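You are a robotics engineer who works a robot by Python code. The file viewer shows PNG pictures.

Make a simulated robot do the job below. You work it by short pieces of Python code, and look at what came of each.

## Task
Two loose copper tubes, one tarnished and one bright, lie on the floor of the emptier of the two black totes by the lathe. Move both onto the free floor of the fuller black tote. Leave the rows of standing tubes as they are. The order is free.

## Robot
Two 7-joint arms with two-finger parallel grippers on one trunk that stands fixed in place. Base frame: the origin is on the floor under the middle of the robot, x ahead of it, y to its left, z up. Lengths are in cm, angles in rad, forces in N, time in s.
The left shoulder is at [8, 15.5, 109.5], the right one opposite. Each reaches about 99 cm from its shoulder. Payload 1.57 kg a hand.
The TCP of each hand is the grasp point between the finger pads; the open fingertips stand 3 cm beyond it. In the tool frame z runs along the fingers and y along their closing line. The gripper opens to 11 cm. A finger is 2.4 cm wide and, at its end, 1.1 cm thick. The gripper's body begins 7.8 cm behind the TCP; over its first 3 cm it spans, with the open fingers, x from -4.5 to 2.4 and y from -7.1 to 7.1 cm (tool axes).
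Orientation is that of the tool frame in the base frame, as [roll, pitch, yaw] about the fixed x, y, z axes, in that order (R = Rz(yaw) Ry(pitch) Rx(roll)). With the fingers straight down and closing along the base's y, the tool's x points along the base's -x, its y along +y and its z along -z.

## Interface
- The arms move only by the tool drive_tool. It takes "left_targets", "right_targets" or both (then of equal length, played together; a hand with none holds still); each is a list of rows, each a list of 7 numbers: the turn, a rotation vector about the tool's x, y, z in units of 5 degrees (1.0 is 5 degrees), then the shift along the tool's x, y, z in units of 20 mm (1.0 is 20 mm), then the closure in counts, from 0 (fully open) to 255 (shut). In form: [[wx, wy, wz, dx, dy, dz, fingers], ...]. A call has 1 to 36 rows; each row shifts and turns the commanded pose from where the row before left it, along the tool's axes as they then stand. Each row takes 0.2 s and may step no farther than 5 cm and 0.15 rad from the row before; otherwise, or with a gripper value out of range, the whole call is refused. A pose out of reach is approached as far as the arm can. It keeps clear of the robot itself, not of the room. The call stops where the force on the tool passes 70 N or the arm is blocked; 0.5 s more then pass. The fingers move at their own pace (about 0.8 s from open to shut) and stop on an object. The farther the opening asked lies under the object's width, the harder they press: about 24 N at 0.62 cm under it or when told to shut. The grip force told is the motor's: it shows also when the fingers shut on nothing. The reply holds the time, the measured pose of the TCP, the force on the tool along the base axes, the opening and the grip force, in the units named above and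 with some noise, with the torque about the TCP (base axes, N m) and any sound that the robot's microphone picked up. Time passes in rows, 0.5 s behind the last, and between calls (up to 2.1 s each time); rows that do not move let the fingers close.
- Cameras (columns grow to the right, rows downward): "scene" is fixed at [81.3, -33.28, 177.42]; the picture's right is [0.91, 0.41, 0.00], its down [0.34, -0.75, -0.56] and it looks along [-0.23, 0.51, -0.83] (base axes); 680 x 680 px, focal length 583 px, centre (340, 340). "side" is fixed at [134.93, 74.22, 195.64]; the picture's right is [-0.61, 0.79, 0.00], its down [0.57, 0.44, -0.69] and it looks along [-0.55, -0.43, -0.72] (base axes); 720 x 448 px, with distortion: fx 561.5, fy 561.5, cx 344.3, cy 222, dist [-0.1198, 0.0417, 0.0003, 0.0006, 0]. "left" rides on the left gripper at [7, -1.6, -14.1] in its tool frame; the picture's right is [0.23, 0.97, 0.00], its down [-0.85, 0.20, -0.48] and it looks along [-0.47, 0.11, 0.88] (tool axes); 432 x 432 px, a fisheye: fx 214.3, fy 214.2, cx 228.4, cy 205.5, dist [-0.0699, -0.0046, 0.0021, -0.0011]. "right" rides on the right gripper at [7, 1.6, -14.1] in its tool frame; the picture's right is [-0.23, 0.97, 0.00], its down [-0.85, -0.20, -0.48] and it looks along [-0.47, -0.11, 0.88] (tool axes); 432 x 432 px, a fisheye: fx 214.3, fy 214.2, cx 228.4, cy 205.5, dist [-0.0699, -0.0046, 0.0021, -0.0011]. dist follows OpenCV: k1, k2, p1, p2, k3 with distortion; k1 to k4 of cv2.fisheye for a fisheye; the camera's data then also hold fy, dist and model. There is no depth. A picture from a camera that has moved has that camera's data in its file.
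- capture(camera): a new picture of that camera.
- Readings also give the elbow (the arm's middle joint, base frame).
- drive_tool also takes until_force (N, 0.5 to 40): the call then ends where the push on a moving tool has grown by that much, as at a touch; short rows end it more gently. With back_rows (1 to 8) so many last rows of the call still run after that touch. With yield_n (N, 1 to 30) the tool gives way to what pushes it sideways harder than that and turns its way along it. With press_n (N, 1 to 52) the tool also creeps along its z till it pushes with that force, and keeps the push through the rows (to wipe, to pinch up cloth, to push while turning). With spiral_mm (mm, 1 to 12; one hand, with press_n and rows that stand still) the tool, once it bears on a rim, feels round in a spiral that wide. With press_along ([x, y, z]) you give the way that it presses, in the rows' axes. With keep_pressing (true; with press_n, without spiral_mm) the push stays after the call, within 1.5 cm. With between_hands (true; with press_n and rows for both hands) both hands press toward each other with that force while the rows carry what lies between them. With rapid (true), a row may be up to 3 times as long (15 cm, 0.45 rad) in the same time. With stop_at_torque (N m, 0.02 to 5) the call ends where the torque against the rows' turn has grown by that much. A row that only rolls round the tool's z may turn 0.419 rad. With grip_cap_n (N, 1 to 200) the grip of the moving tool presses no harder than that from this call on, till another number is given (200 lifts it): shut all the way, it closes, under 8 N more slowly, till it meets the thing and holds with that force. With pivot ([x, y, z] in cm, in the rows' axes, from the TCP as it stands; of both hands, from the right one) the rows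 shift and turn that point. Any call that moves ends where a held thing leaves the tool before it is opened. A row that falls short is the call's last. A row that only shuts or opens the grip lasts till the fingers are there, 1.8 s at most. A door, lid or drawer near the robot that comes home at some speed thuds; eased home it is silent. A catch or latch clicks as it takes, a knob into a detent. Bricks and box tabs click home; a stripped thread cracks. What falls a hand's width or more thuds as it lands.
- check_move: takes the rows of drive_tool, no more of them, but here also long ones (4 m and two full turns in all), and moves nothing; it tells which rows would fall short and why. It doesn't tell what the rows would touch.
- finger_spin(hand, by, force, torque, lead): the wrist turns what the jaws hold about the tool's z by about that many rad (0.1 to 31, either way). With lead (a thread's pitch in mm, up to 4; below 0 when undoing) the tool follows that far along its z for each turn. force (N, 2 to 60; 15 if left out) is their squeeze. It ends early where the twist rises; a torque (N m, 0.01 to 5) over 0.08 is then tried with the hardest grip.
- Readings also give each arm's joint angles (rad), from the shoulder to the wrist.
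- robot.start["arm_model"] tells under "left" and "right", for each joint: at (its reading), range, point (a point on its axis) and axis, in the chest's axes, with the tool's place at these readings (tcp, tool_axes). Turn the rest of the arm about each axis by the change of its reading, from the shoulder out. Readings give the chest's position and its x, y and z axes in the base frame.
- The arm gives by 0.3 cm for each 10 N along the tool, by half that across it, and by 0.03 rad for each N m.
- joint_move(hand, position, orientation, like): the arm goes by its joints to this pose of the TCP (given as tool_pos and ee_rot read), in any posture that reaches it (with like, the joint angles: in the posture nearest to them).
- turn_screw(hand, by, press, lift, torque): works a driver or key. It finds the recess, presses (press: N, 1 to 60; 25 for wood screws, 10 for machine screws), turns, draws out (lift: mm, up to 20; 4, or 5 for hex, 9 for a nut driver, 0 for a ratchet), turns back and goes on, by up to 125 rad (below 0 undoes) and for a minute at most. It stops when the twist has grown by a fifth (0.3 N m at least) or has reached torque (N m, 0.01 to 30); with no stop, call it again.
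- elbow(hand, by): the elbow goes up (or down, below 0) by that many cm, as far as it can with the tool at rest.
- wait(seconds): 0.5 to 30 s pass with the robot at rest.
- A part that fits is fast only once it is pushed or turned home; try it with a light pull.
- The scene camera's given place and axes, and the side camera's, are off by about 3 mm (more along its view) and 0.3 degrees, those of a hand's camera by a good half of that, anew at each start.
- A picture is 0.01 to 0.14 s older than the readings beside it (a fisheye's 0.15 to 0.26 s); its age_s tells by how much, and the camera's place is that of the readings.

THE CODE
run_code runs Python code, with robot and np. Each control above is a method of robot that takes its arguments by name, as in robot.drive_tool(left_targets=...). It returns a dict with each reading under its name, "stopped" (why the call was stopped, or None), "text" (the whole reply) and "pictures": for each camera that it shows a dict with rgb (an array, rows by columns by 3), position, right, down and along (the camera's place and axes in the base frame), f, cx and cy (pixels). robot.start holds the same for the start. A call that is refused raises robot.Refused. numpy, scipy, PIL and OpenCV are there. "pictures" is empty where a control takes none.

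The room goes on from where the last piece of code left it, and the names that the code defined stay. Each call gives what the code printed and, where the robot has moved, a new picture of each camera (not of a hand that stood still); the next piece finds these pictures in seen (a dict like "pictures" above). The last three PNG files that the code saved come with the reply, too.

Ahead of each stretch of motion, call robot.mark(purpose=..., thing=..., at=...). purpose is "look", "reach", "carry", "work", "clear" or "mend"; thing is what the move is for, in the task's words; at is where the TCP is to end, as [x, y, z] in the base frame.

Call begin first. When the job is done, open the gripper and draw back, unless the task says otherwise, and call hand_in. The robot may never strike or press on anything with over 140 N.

Request:
begin()

```text
The code runs in /workdir/runs/start0.
time: 0.0
left_tool_pos: [45.8, 48.24, 123.63]
left_ee_rot: [-3.139, -0.001, -3.141]
left_contact_force: [-0.2, -1.1, 0.0]
left_moment: [0.02, 0.02, 0.02]
left_width: 11.03
left_gripper_force: 0.1
left_joint angles: [0.845, 0.192, 0.295, 1.339, -0.19, 1.532, -0.559]
left_elbow: [15.93, 28.93, 145.63]
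right_tool_pos: [51.15, 4.33, 116.3]
right_ee_rot: [3.141, -0.001, -3.141]
right_contact_force: [0.0, 0.3, -0.5]
right_moment: [0.02, 0.0, 0.02]
right_width: 11.02
right_gripper_force: 0.0
right_joint angles: [-0.496, 0.302, 0.031, 1.628, -0.154, 1.293, 0.574]
right_elbow: [21.71, -14.01, 146.46]
chest position: [8.19, 0.15, 109.43]
chest axes: [[1.0, -0.0002, -0.0027], [0.0002, 1.0, -0.0011], [0.0027, 0.0011, 1.0]]
at 0 s; pictures: scene, right, left, side
```

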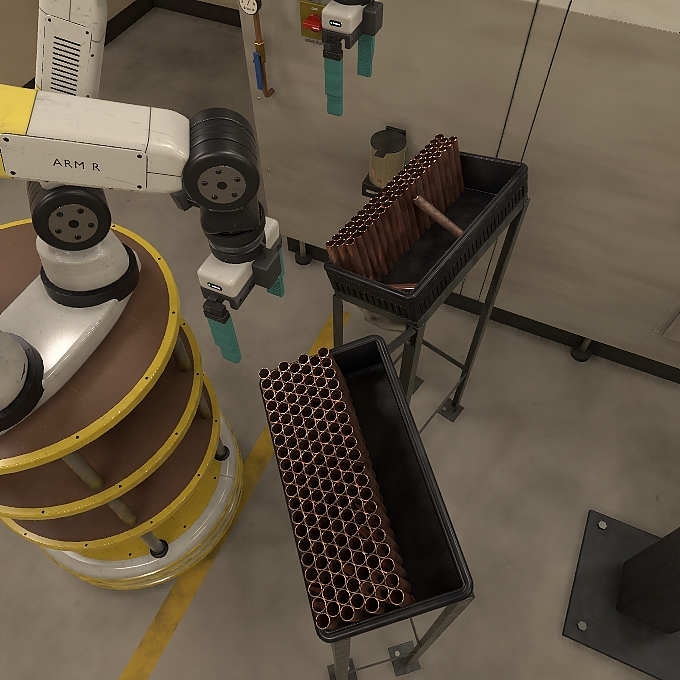

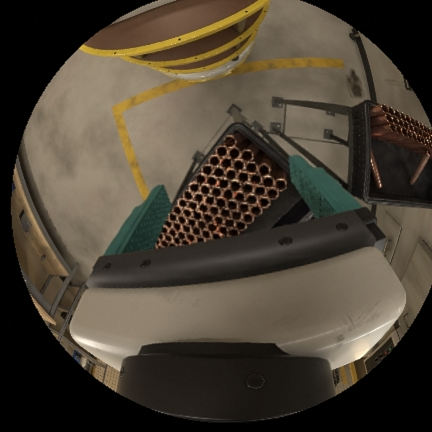

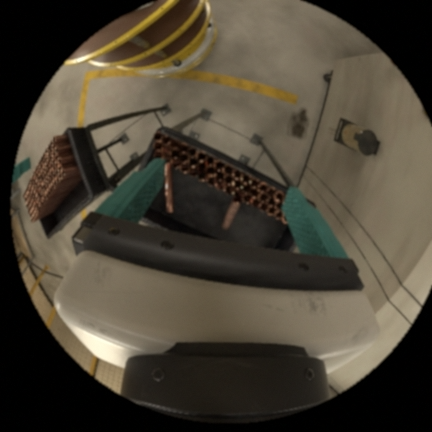

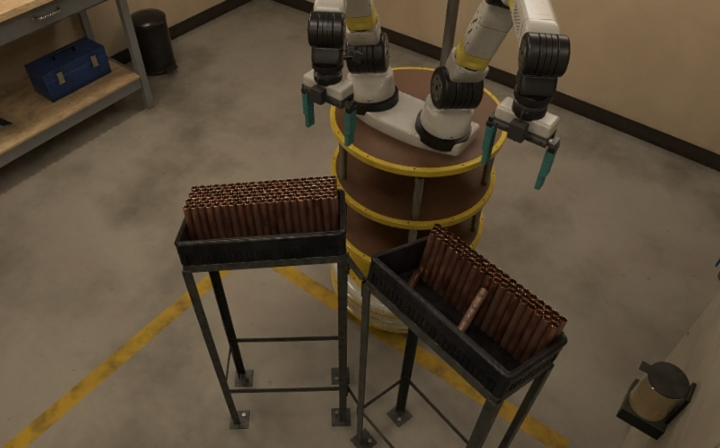

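```python
from PIL import Image
import cv2
P=robot.start['pictures']
for k,v in P.items():
    print(k,{a:b for a,b in v.items() if a!='rgb'})
print(robot.start.keys())
print(robot.start['arm_model'])
def crop(pic,x0,y0,x1,y1,s,name,gamma=0.7,grid=0):
    im=pic['rgb'][y0:y1,x0:x1].astype(float)/255
    im=(im**gamma*255).astype(np.uint8)
    im=cv2.resize(im,None,fx=s,fy=s,interpolation=cv2.INTER_CUBIC)
    if grid:
        for x in range((x0//grid+1)*grid,x1,grid):
            X=int((x-x0+.5)*s); cv2.line(im,(X,0),(X,10),(255,255,0),1); cv2.putText(im,str(x),(X-12,22),0,0.4,(255,255,0),1)
        for y in range((y0//grid+1)*grid,y1,grid):
            Y=int((y-y0+.5)*s); cv2.line(im,(0,Y),(10,Y),(255,255,0),1); cv2.putText(im,str(y),(12,Y+4),0,0.4,(255,255,0),1)
    Image.fromarray(im).save(name)
    return im
crop(P['scene'],310,120,540,340,5,'a.png',grid=10)
crop(P['side'],360,210,580,410,5,'b.png',grid=10)
crop(P['left'],120,110,320,270,5,'c.png',grid=10);
```

```text
scene {'position': array([ 81.3 , -33.28, 177.42]), 'right': array([0.9109, 0.4126, 0.    ]), 'down': array([ 0.3412, -0.7534, -0.562 ]), 'along': array([-0.2319,  0.512 , -0.8271]), 'f': 583.2, 'cx': 340.0, 'cy': 340.0, 'age_s': 0.043}
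right {'position': array([ 44.15,   5.99, 130.31]), 'right': array([ 2.279e-01,  9.737e-01, -5.000e-04]), 'down': array([ 0.8555, -0.2   ,  0.4776]), 'along': array([ 0.4649, -0.1092, -0.8786]), 'f': 214.3, 'cx': 228.4, 'cy': 205.5, 'fy': 214.2, 'dist': array([-0.0699, -0.0046,  0.0021, -0.0011]), 'model': 'fisheye', 'age_s': 0.18}
left {'position': array([ 38.75,  46.73, 137.7 ]), 'right': array([-0.2273,  0.9738, -0.    ]), 'down': array([0.8554, 0.1997, 0.4778]), 'along': array([ 0.4653,  0.1086, -0.8784]), 'f': 214.3, 'cx': 228.4, 'cy': 205.5, 'fy': 214.2, 'dist': array([-0.0699, -0.0046,  0.0021, -0.0011]), 'model': 'fisheye', 'age_s': 0.234}
side {'position': array([134.93,  74.22, 195.64]), 'right': array([-0.613 ,  0.7901,  0.    ]), 'down': array([ 0.5685,  0.4411, -0.6944]), 'along': array([-0.5487, -0.4257, -0.7195]), 'f': 561.5, 'cx': 344.3, 'cy': 222.0, 'fy': 561.5, 'dist': array([-0.1198,  0.0417,  0.0003,  0.0006,  0.    ]), 'model': 'radial', 'age_s': 0.035}
dict_keys(['stopped', 'text', 'time', 'left_tool_pos', 'left_ee_rot', 'left_contact_force', 'left_moment', 'left_width', 'left_gripper_force', 'left_joint angles', 'left_elbow', 'right_tool_pos', 'right_ee_rot', 'right_contact_force', 'right_moment', 'right_width', 'right_gripper_force', 'right_joint angles', 'right_elbow', 'chest position', 'chest axes', 'pictures', 'arm_model'])
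{'left': {'at': [0.84561, 0.19199, 0.29531, 1.33832, -0.19059, 1.53275, -0.55903], 'range': [[-2.25147, 2.25147], [-1.46608, 2.05949], [-2.56563, 2.56563], [0.03491, 2.56563], [-2.86234, 2.86234], [-2.00713, 2.00713], [-3.00197, 3.00197]], 'point': [[-0.25, 13.01, -14.76], [-0.29, 15.38, 0.05], [1.16, 18.87, 11.19], [7.81, 28.83, 36.19], [16.96, 35.42, 39.6], [37.0, 47.95, 38.81], [37.04, 47.96, 31.81]], 'axis': [[-0.0027, 0.1583, 0.9874], [-0.748, 0.655, -0.107], [-0.1241, -0.2964, -0.947], [-0.5259, 0.8289, -0.1905], [-0.8474, -0.5299, 0.0336], [-0.5302, 0.8479, -0.0013], [-0.0044, -0.0012, 1.0]], 'slides': [False, False, False, False, False, False, False], 'tcp': [37.11, 47.98, 14.51], 'tool_axes': [[-1.0, 0.0001, -0.0044], [0.0001, 1.0, 0.0012], [0.0044, 0.0012, -1.0]]}, 'right': {'at': [-0.49515, 0.30247, 0.03124, 1.62804, -0.15429, 1.29381, 0.57386], 'range': [[-2.25147, 2.25147], [-1.46608, 2.05949], [-2.56563, 2.56563], [0.03491, 2.56563], [-2.86234, 2.86234], [-2.00713, 2.00713], [-3.00197, 3.00197]], 'point': [[-0.25, -13.21, -14.79], [-0.29, -15.62, 0.02], [2.76, -15.77, 11.38], [13.06, -14.13, 37.06], [23.24, -8.25, 37.73], [42.38, 4.1, 31.36], [42.41, 4.11, 24.36]], 'axis': [[0.0027, 0.1604, -0.987], [-0.4756, 0.8685, 0.1398], [0.2594, -0.0134, 0.9657], [-0.5016, 0.8526, 0.1466], [0.8091, 0.5223, -0.2693], [-0.5427, 0.8399, -0.0015], [0.0044, 0.0011, -1.0]], 'slides': [False, False, False, False, False, False, False], 'tcp': [42.49, 4.13, 7.06], 'tool_axes': [[-1.0, 0.0002, -0.0044], [0.0002, 1.0, 0.0011], [0.0044, 0.0011, -1.0]]}}
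at 0 s; pictures: a.png, b.png, c.png
```

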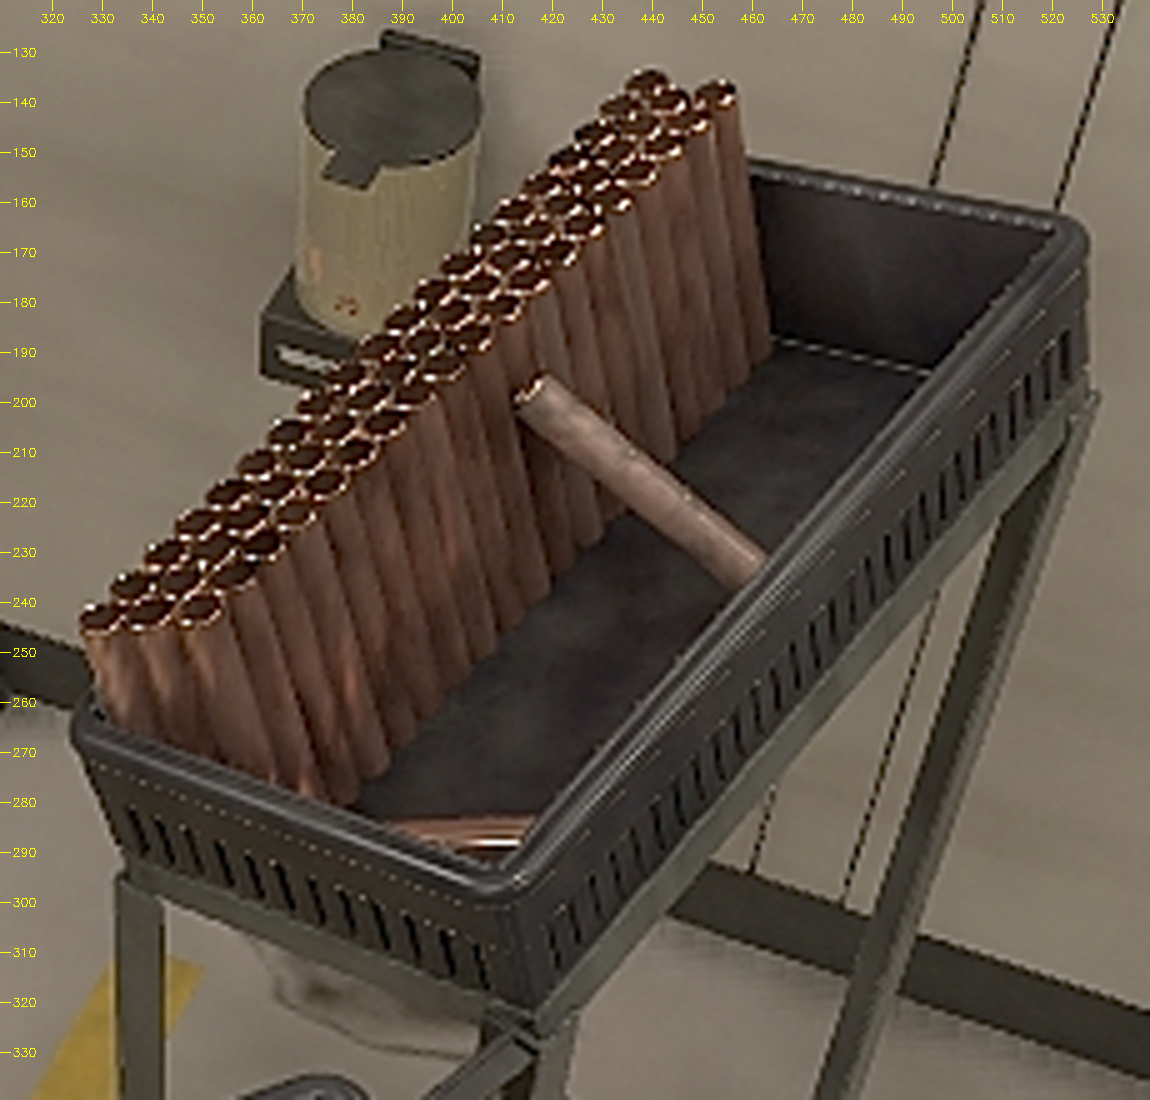

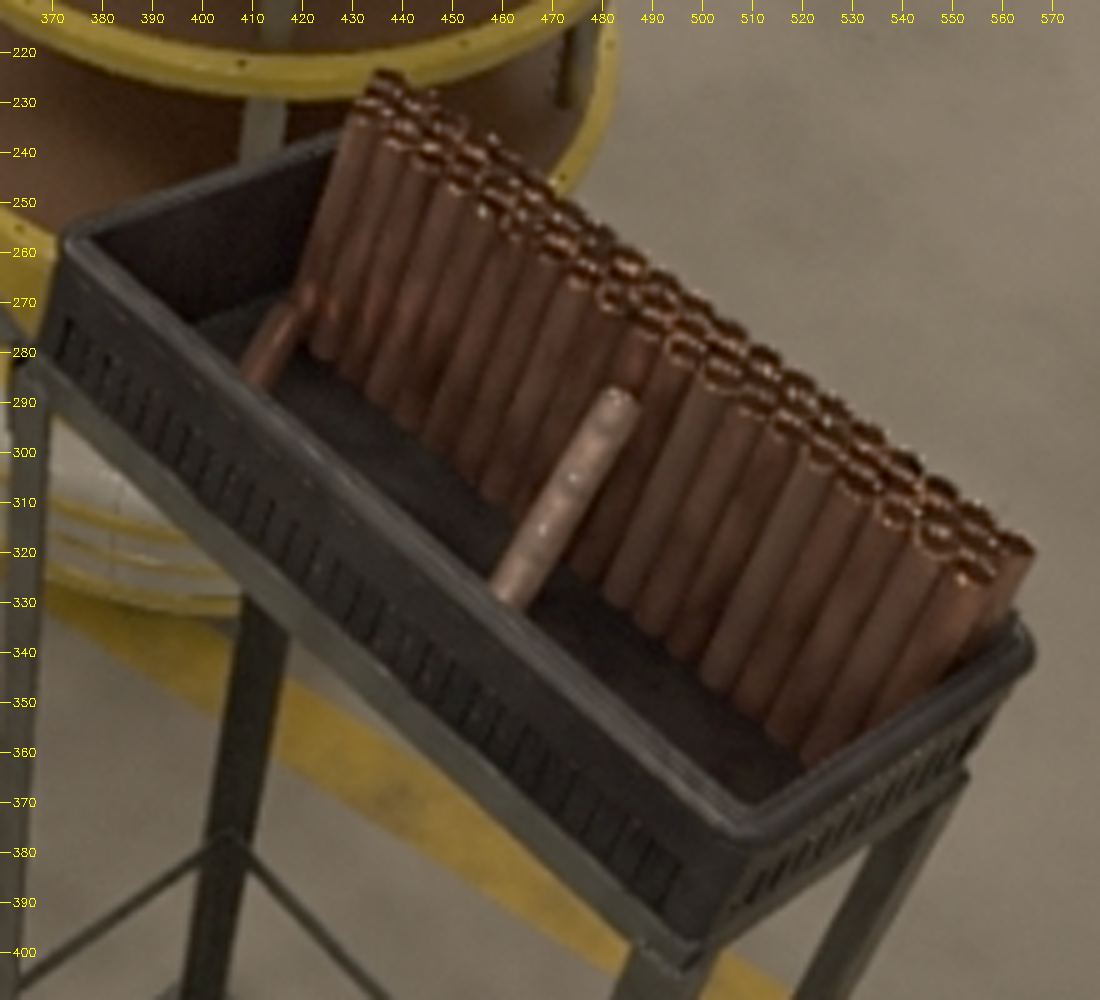

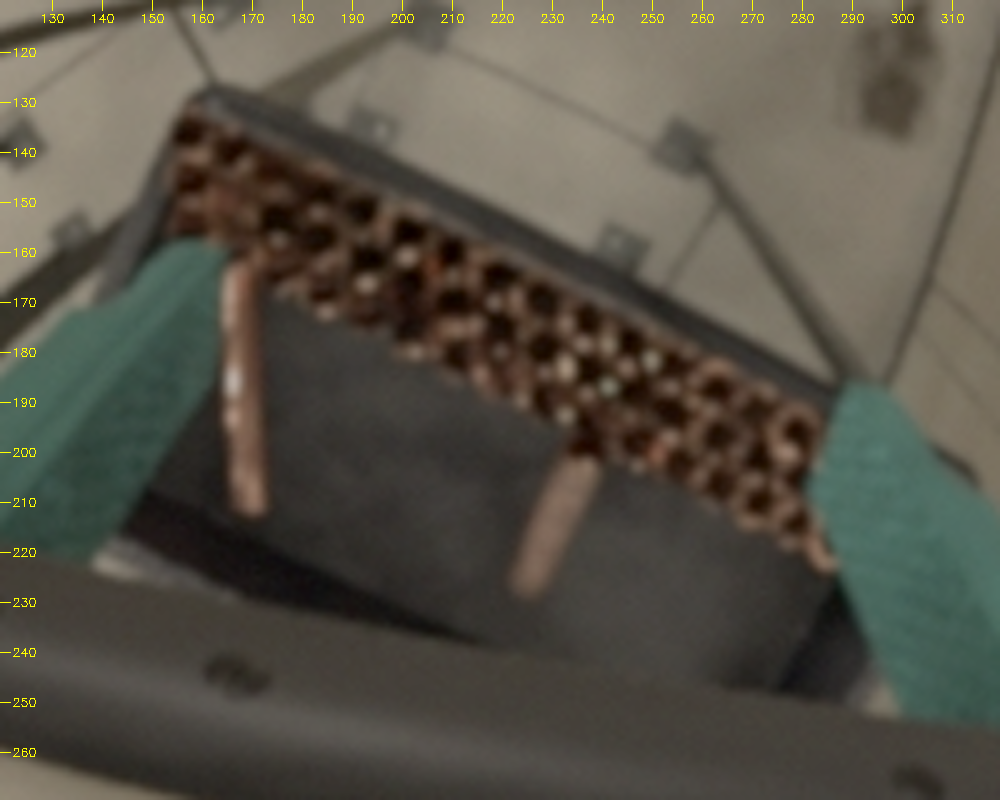

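```python
def avg(cam,n=8):
    L=[]
    for i in range(n):
        r=robot.capture(camera=cam); p=r['pictures'][cam]; L.append(p['rgb'].astype(float))
    p=dict(p); p['rgb']=np.clip(np.mean(L,0)+.5,0,255).astype(np.uint8); p['flt']=np.mean(L,0)
    return p,r['time']
A={}
for c in ['scene','side','left','right']:
    A[c],t=avg(c); print(t)
def crop(pic,x0,y0,x1,y1,s,name,gamma=0.6,grid=10,pts=None,lines=None):
    im=pic.get('flt',pic['rgb'])[y0:y1,x0:x1].astype(float)/255
    im=np.clip(cv2.resize(im**gamma*255,None,fx=s,fy=s,interpolation=cv2.INTER_CUBIC),0,255).astype(np.uint8)
    T=lambda p:(int(round((p[0]-x0+.5)*s-.5)),int(round((p[1]-y0+.5)*s-.5)))
    if grid:
        for x in range((x0//grid+1)*grid,x1,grid):
            X=int((x-x0+.5)*s); cv2.line(im,(X,0),(X,10),(255,255,0),1); cv2.putText(im,str(x),(X-12,22),0,0.4,(255,255,0),1)
        for y in range((y0//grid+1)*grid,y1,grid):
            Y=int((y-y0+.5)*s); cv2.line(im,(0,Y),(10,Y),(255,255,0),1); cv2.putText(im,str(y),(12,Y+4),0,0.4,(255,255,0),1)
    if pts is not None:
        for p in pts: cv2.circle(im,T(p),3,(0,255,0),1)
    if lines is not None:
        for l in lines:
            for a,b in zip(l[:-1],l[1:]): cv2.line(im,T(a),T(b),(0,255,255),1,cv2.LINE_AA)
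    Image.fromarray(im).save(name)
crop(A['scene'],245,325,485,655,4,'a.png')
crop(A['side'],165,165,365,285,6,'b.png')
crop(A['right'],330,85,432,215,8,'c.png');
```

```text
Traceback (most recent call last):
  File "code2", line 10, in <module>
    A[c],t=avg(c); print(t)
           ~~~^^^
  File "code2", line 7, in avg
    return p,r['time']
             ~^^^^^^^^
KeyError: 'time'
at 0 s; pictures: none, as the robot has not moved
```

```python
def avg(cam,n=8):
    L=[]
    for i in range(n):
        r=robot.capture(camera=cam); p=r['pictures'][cam]; L.append(p['rgb'].astype(float))
    p=dict(p); p['rgb']=np.clip(np.mean(L,0)+.5,0,255).astype(np.uint8); p['flt']=np.mean(L,0)
    return p
A={}
for c in ['scene','side','left','right']:
    A[c]=avg(c)
def crop(pic,x0,y0,x1,y1,s,name,gamma=0.6,grid=10,pts=None,lines=None):
    im=pic.get('flt',pic['rgb'])[y0:y1,x0:x1].astype(float)/255
    im=np.clip(cv2.resize(im**gamma*255,None,fx=s,fy=s,interpolation=cv2.INTER_CUBIC),0,255).astype(np.uint8)
    T=lambda p:(int(round((p[0]-x0+.5)*s-.5)),int(round((p[1]-y0+.5)*s-.5)))
    if grid:
        for x in range((x0//grid+1)*grid,x1,grid):
            X=int((x-x0+.5)*s); cv2.line(im,(X,0),(X,10),(255,255,0),1); cv2.putText(im,str(x),(X-12,22),0,0.4,(255,255,0),1)
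        for y in range((y0//grid+1)*grid,y1,grid):
            Y=int((y-y0+.5)*s); cv2.line(im,(0,Y),(10,Y),(255,255,0),1); cv2.putText(im,str(y),(12,Y+4),0,0.4,(255,255,0),1)
    if pts is not None:
        for p in pts: cv2.circle(im,T(p),3,(0,255,0),1)
    if lines is not None:
        for l in lines:
            for a,b in zip(l[:-1],l[1:]): cv2.line(im,T(a),T(b),(0,255,255),1,cv2.LINE_AA)
    Image.fromarray(im).save(name)
crop(A['scene'],245,325,485,655,4,'a.png')
crop(A['side'],165,165,365,285,6,'b.png')
crop(A['right'],330,85,432,215,8,'c.png');
```

```text
at 0 s; pictures: a.png, b.png, c.png
```

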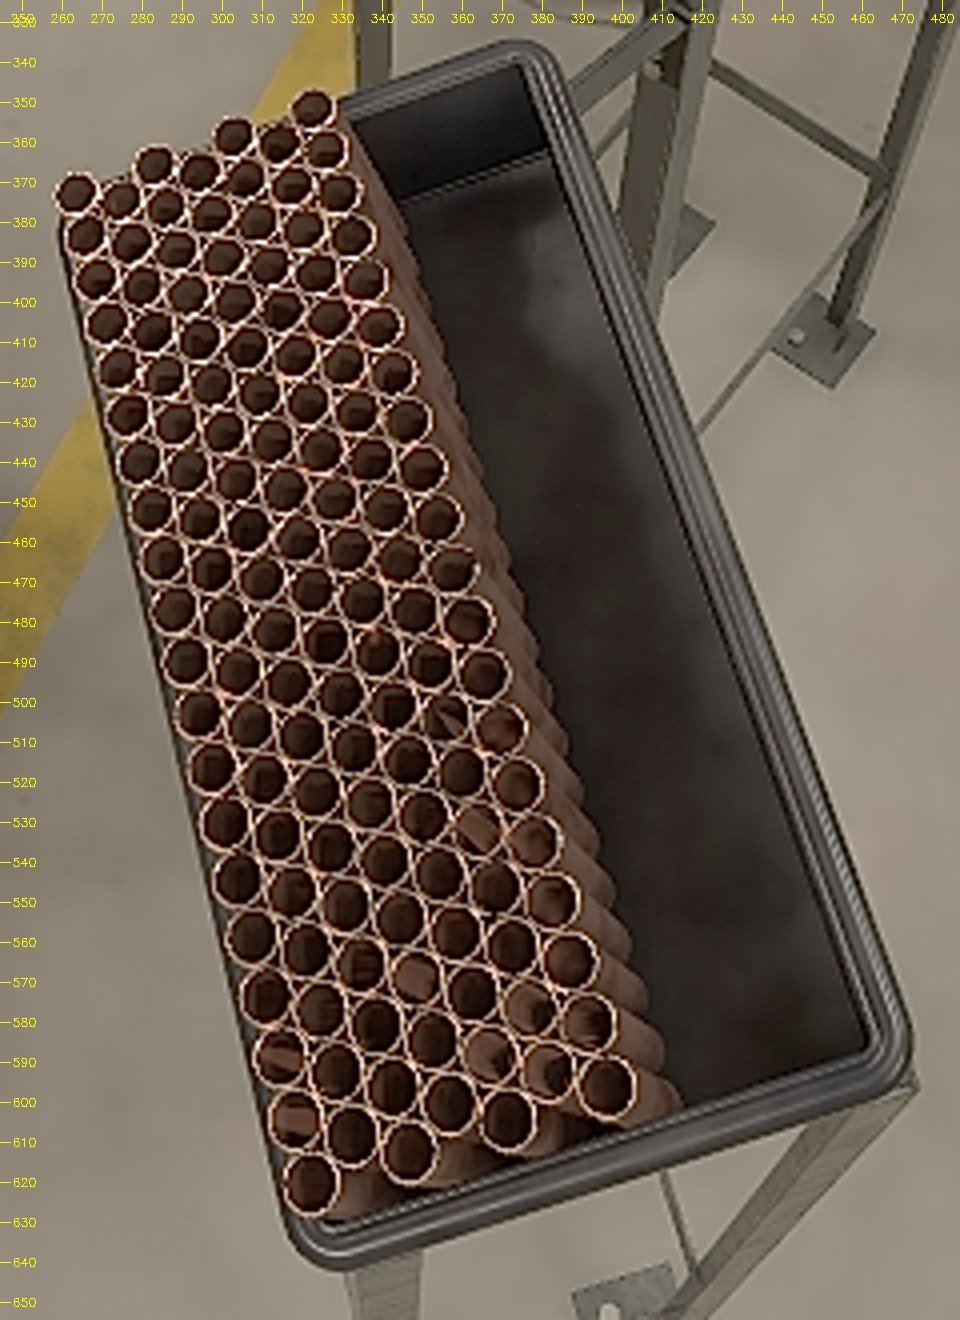

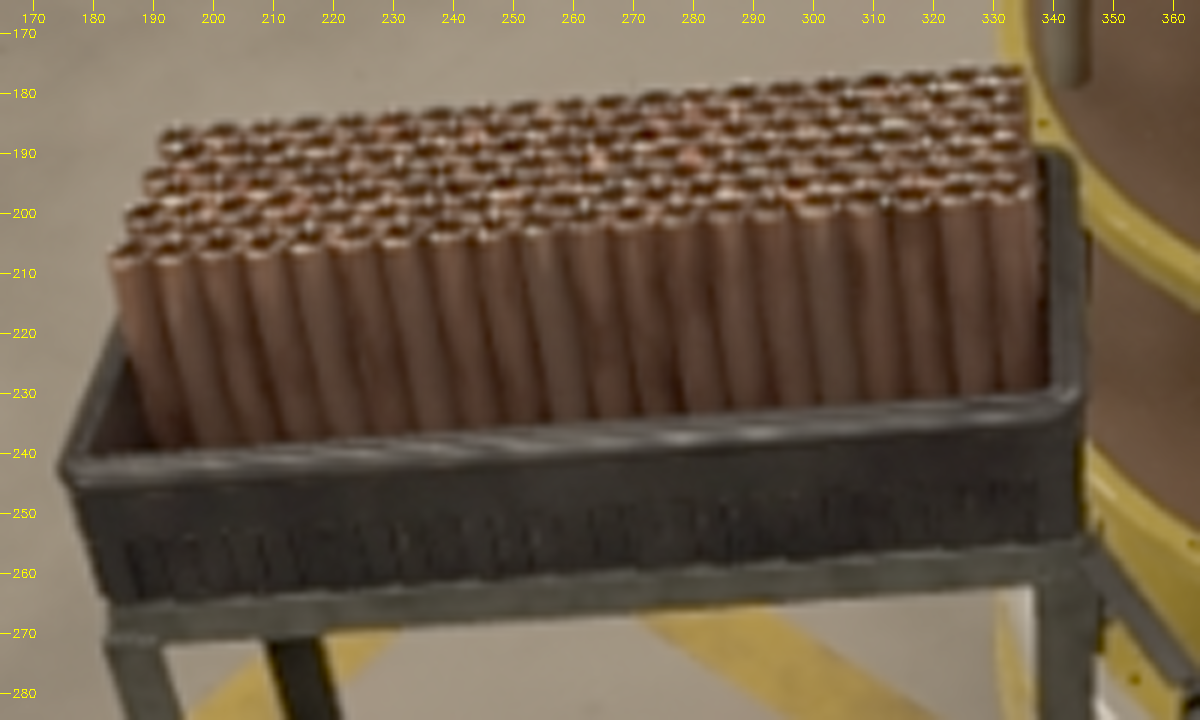

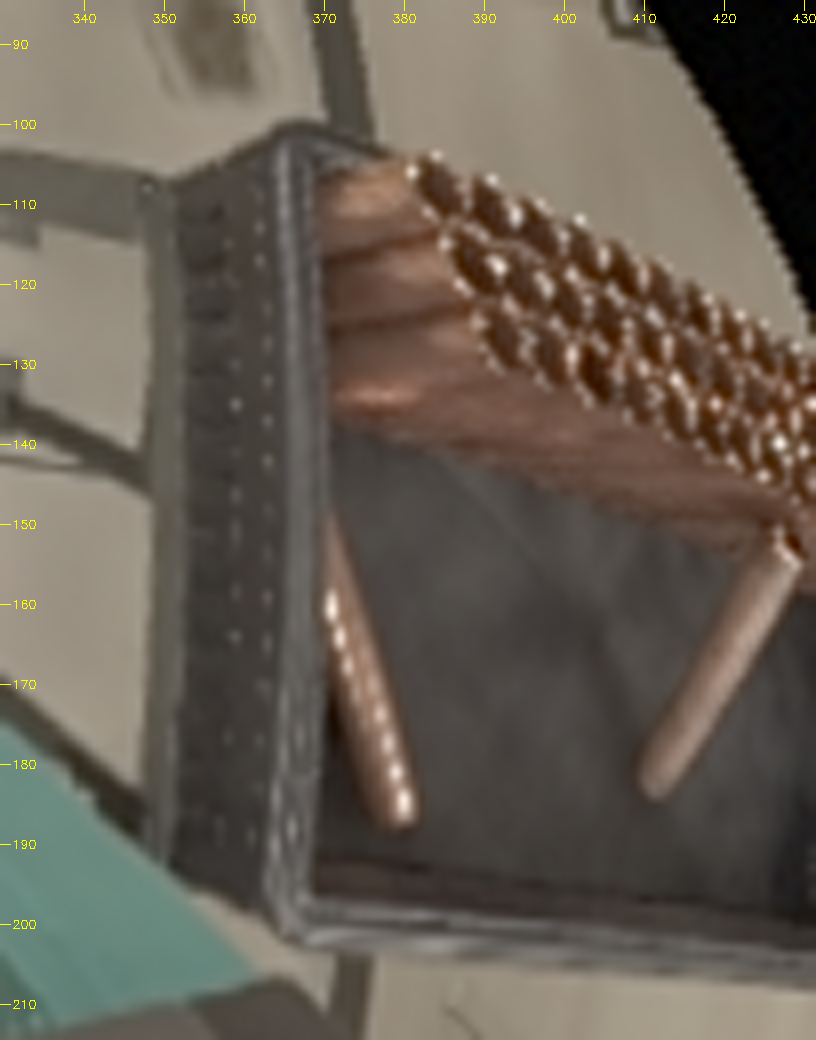

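```python
from scipy.spatial.transform import Rotation as Rot
from scipy.optimize import least_squares
np.set_printoptions(precision=2,suppress=True,linewidth=150)
def camR(p): return np.array([p['right'],p['down'],p['along']])
def proj(p,X):
    X=np.atleast_2d(np.array(X,float)); c=(X-p['position'])@camR(p).T
    fx=p['f']; fy=p.get('fy',fx); m=p.get('model')
    if m=='fisheye':
        r=np.hypot(c[:,0],c[:,1]); th=np.arctan2(r,c[:,2]); k=p['dist']
        td=th*(1+k[0]*th**2+k[1]*th**4+k[2]*th**6+k[3]*th**8)
        x=c[:,0]/np.maximum(r,1e-9)*td; y=c[:,1]/np.maximum(r,1e-9)*td
    else:
        x=c[:,0]/c[:,2]; y=c[:,1]/c[:,2]
        if m=='radial':
            k1,k2,p1,p2,k3=p['dist']; r2=x*x+y*y; q=1+k1*r2+k2*r2**2+k3*r2**3
            x,y=x*q+2*p1*x*y+p2*(r2+2*x*x), y*q+p1*(r2+2*y*y)+2*p2*x*y
    return np.stack([fx*x+p['cx'],fy*y+p['cy']],1)
def ray(p,uv):
    fx=p['f']; fy=p.get('fy',fx); m=p.get('model')
    x=(uv[0]-p['cx'])/fx; y=(uv[1]-p['cy'])/fy
    if m=='fisheye':
        td=np.hypot(x,y); th=td; k=p['dist']
        for i in range(30): th=td/(1+k[0]*th**2+k[1]*th**4+k[2]*th**6+k[3]*th**8)
        d=np.array([x/td*np.sin(th),y/td*np.sin(th),np.cos(th)])
    elif m=='radial':
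        K=np.array([[fx,0,p['cx']],[0,fy,p['cy']],[0,0,1]])
        q=cv2.undistortPoints(np.array([[uv]],float),K,np.array(p['dist']))[0,0]; d=np.array([q[0],q[1],1])
    else: d=np.array([x,y,1])
    d=d@camR(p); return np.array(p['position']),d/np.linalg.norm(d)
def tri(obs):
    M=np.zeros((3,3)); b=np.zeros(3)
    for p,uv in obs:
        o,d=ray(p,uv); Q=np.eye(3)-np.outer(d,d); M+=Q; b+=Q@o
    X=np.linalg.solve(M,b)
    return X,[ (proj(p,X)[0]-uv).round(1).tolist() for p,uv in obs]
S,D,L,Rr=A['scene'],A['side'],A['left'],A['right']
print('E rim near-outer',tri([(S,(409,296)),(D,(374,257)),(Rr,(366,200))]))
print('E rim far-outer',tri([(S,(524,165)),(D,(509,374))]))
print('E rim near-inner',tri([(S,(327,264)),(L,(161,129)),(Rr,(366,102))]))
print('E top row3 first',tri([(S,(349,241.5)),(D,(433.5,231.5)),(Rr,(392,127))]))
print('E top row3 last',tri([(S,(452.5,138.5)),(D,(554,323.5))]))
print('E top row1 first',tri([(S,(330,243)),(D,(436.5,225.5)),(Rr,(384,108))]))
print('E top row1 last',tri([(S,(439,136)),(D,(562,319.5))]))
print('tarn top',tri([(S,(416,197.5)),(D,(484,289)),(Rr,(428,152.5))]))
print('tarn bot',tri([(L,(224.5,228)),(Rr,(411,183))]))
print('bright outer',tri([(L,(169.5,212)),(Rr,(379.5,187))]))
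print('F rim far outer',tri([(S,(377,337)),(D,(343,232))]))
print('F rim near outer',tri([(S,(468,591)),(D,(176,243))]))
print('F top row7 first',tri([(S,(323,351.5)),(D,(333,196.5))]))
print('F top row7 last',tri([(S,(396,596.5)),(D,(186,207))]))
print('F top row1 first',tri([(S,(263.5,372.5)),(D,(332,177))]))
print('F top row1 last',tri([(S,(322,621)),(D,(194.5,187.5))]))
crop(A['right'],140,110,320,260,6,'c.png');
crop(A['scene'],310,120,540,340,5,'a.png')
crop(A['left'],120,110,320,270,6,'b.png')
```

```text
E rim near-outer (array([65.94, 29.  , 98.75]), [[-1.1, -2.1], [-0.7, 0.9], [-0.8, 0.3]])
E rim far-outer (array([ 75.71,  67.11, 101.45]), [[-0.6, -0.9], [-0.9, 0.7]])
E rim near-inner (array([47.44, 34.05, 92.91]), [[-2.9, -0.9], [1.1, 0.2], [-0.2, 2.4]])
E top row3 first (array([51.4 , 35.84, 99.34]), [[-2.0, -1.9], [-0.2, 0.9], [-0.5, 1.3]])
E top row3 last (array([ 60.1 ,  69.3 , 101.49]), [[-0.9, -1.4], [-1.2, 1.1]])
E top row1 first (array([47.94, 34.96, 98.12]), [[-2.0, -1.2], [0.6, 0.4], [-0.5, 1.9]])
E top row1 last (array([ 57.1 ,  70.23, 100.39]), [[-0.5, -0.8], [-0.6, 0.6]])
tarn top (array([58.17, 53.19, 98.18]), [[-2.0, -1.8], [0.1, 0.8], [-0.6, 1.3]])
tarn bot (array([69.11, 52.83, 92.41]), [[0.1, -0.8], [0.2, 0.7]])
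bright outer (array([67.71, 38.29, 92.5 ]), [[0.1, -0.6], [0.1, 0.6]])
F rim far outer (array([64.22, 18.64, 98.78]), [[-1.2, -1.6], [-1.1, 0.8]])
F rim near outer (array([ 89.77, -12.1 ,  96.51]), [[-1.4, -1.6], [-1.0, 0.3]])
F top row7 first (array([ 58.19,  10.92, 101.33]), [[-1.1, -1.4], [-0.9, 0.7]])
F top row7 last (array([ 81.5 , -17.12,  99.13]), [[-1.2, -1.6], [-0.9, 0.3]])
F top row1 first (array([50.81,  4.73, 99.21]), [[-0.8, -1.1], [-0.6, 0.5]])
F top row1 last (array([ 74.02, -23.15,  96.82]), [[-1.5, -2.0], [-1.0, 0.4]])
at 0 s; pictures: c.png, a.png, b.png
```

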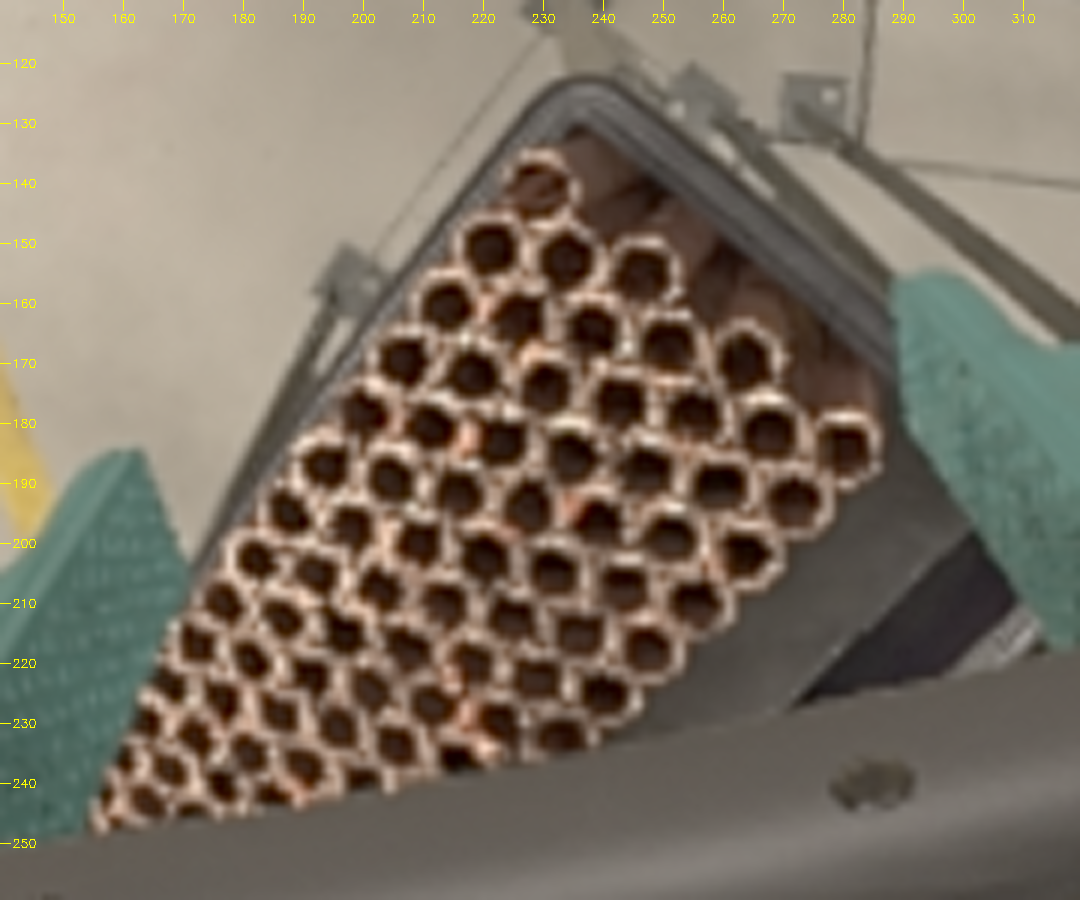

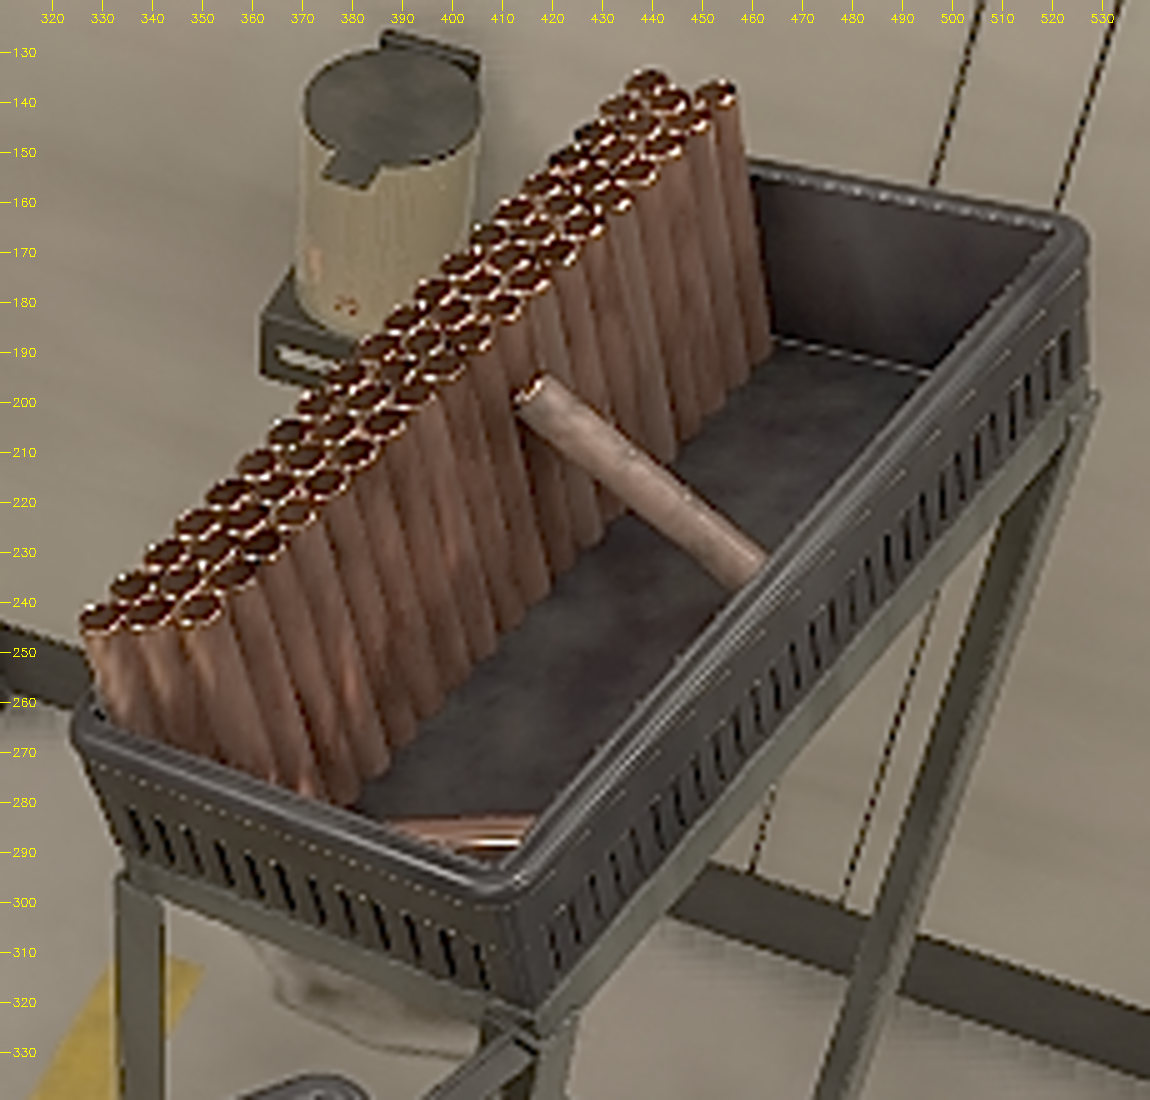

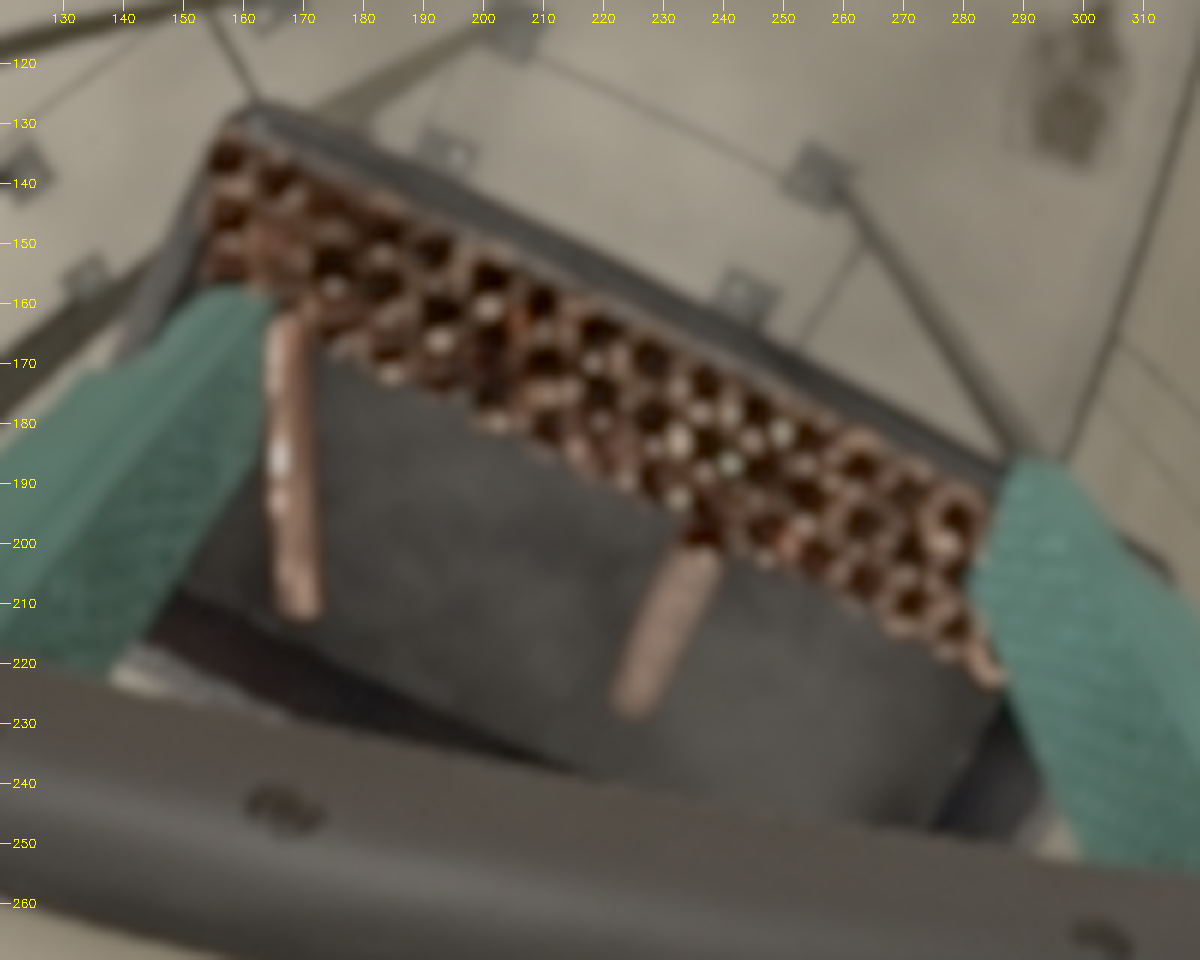

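```python
def Rof(rpy): return Rot.from_euler('xyz',rpy).as_matrix()
st=robot.start
def tips(pos,R,w):
    out=[]
    for s in (-1,1):
        out.append(np.array([pos+R@np.array([x,s*(w/2+t),3]) for x,t in [(-1.2,0),(1.2,0),(1.2,1.1),(-1.2,1.1),(-1.2,0)]]))
    return out
tl=tips(np.array(st['left_tool_pos']),Rof(st['left_ee_rot']),11.0)
tr=tips(np.array(st['right_tool_pos']),Rof(st['right_ee_rot']),11.0)
crop(S,190,230,310,380,7,'a.png',lines=[proj(S,t) for t in tr])
crop(S,300,0,400,130,8,'b.png',lines=[proj(S,t) for t in tl])
crop(D,290,60,570,200,5,'c.png',lines=[proj(D,t) for t in tl+tr])
```

```text
at 0 s; pictures: a.png, b.png, c.png
```

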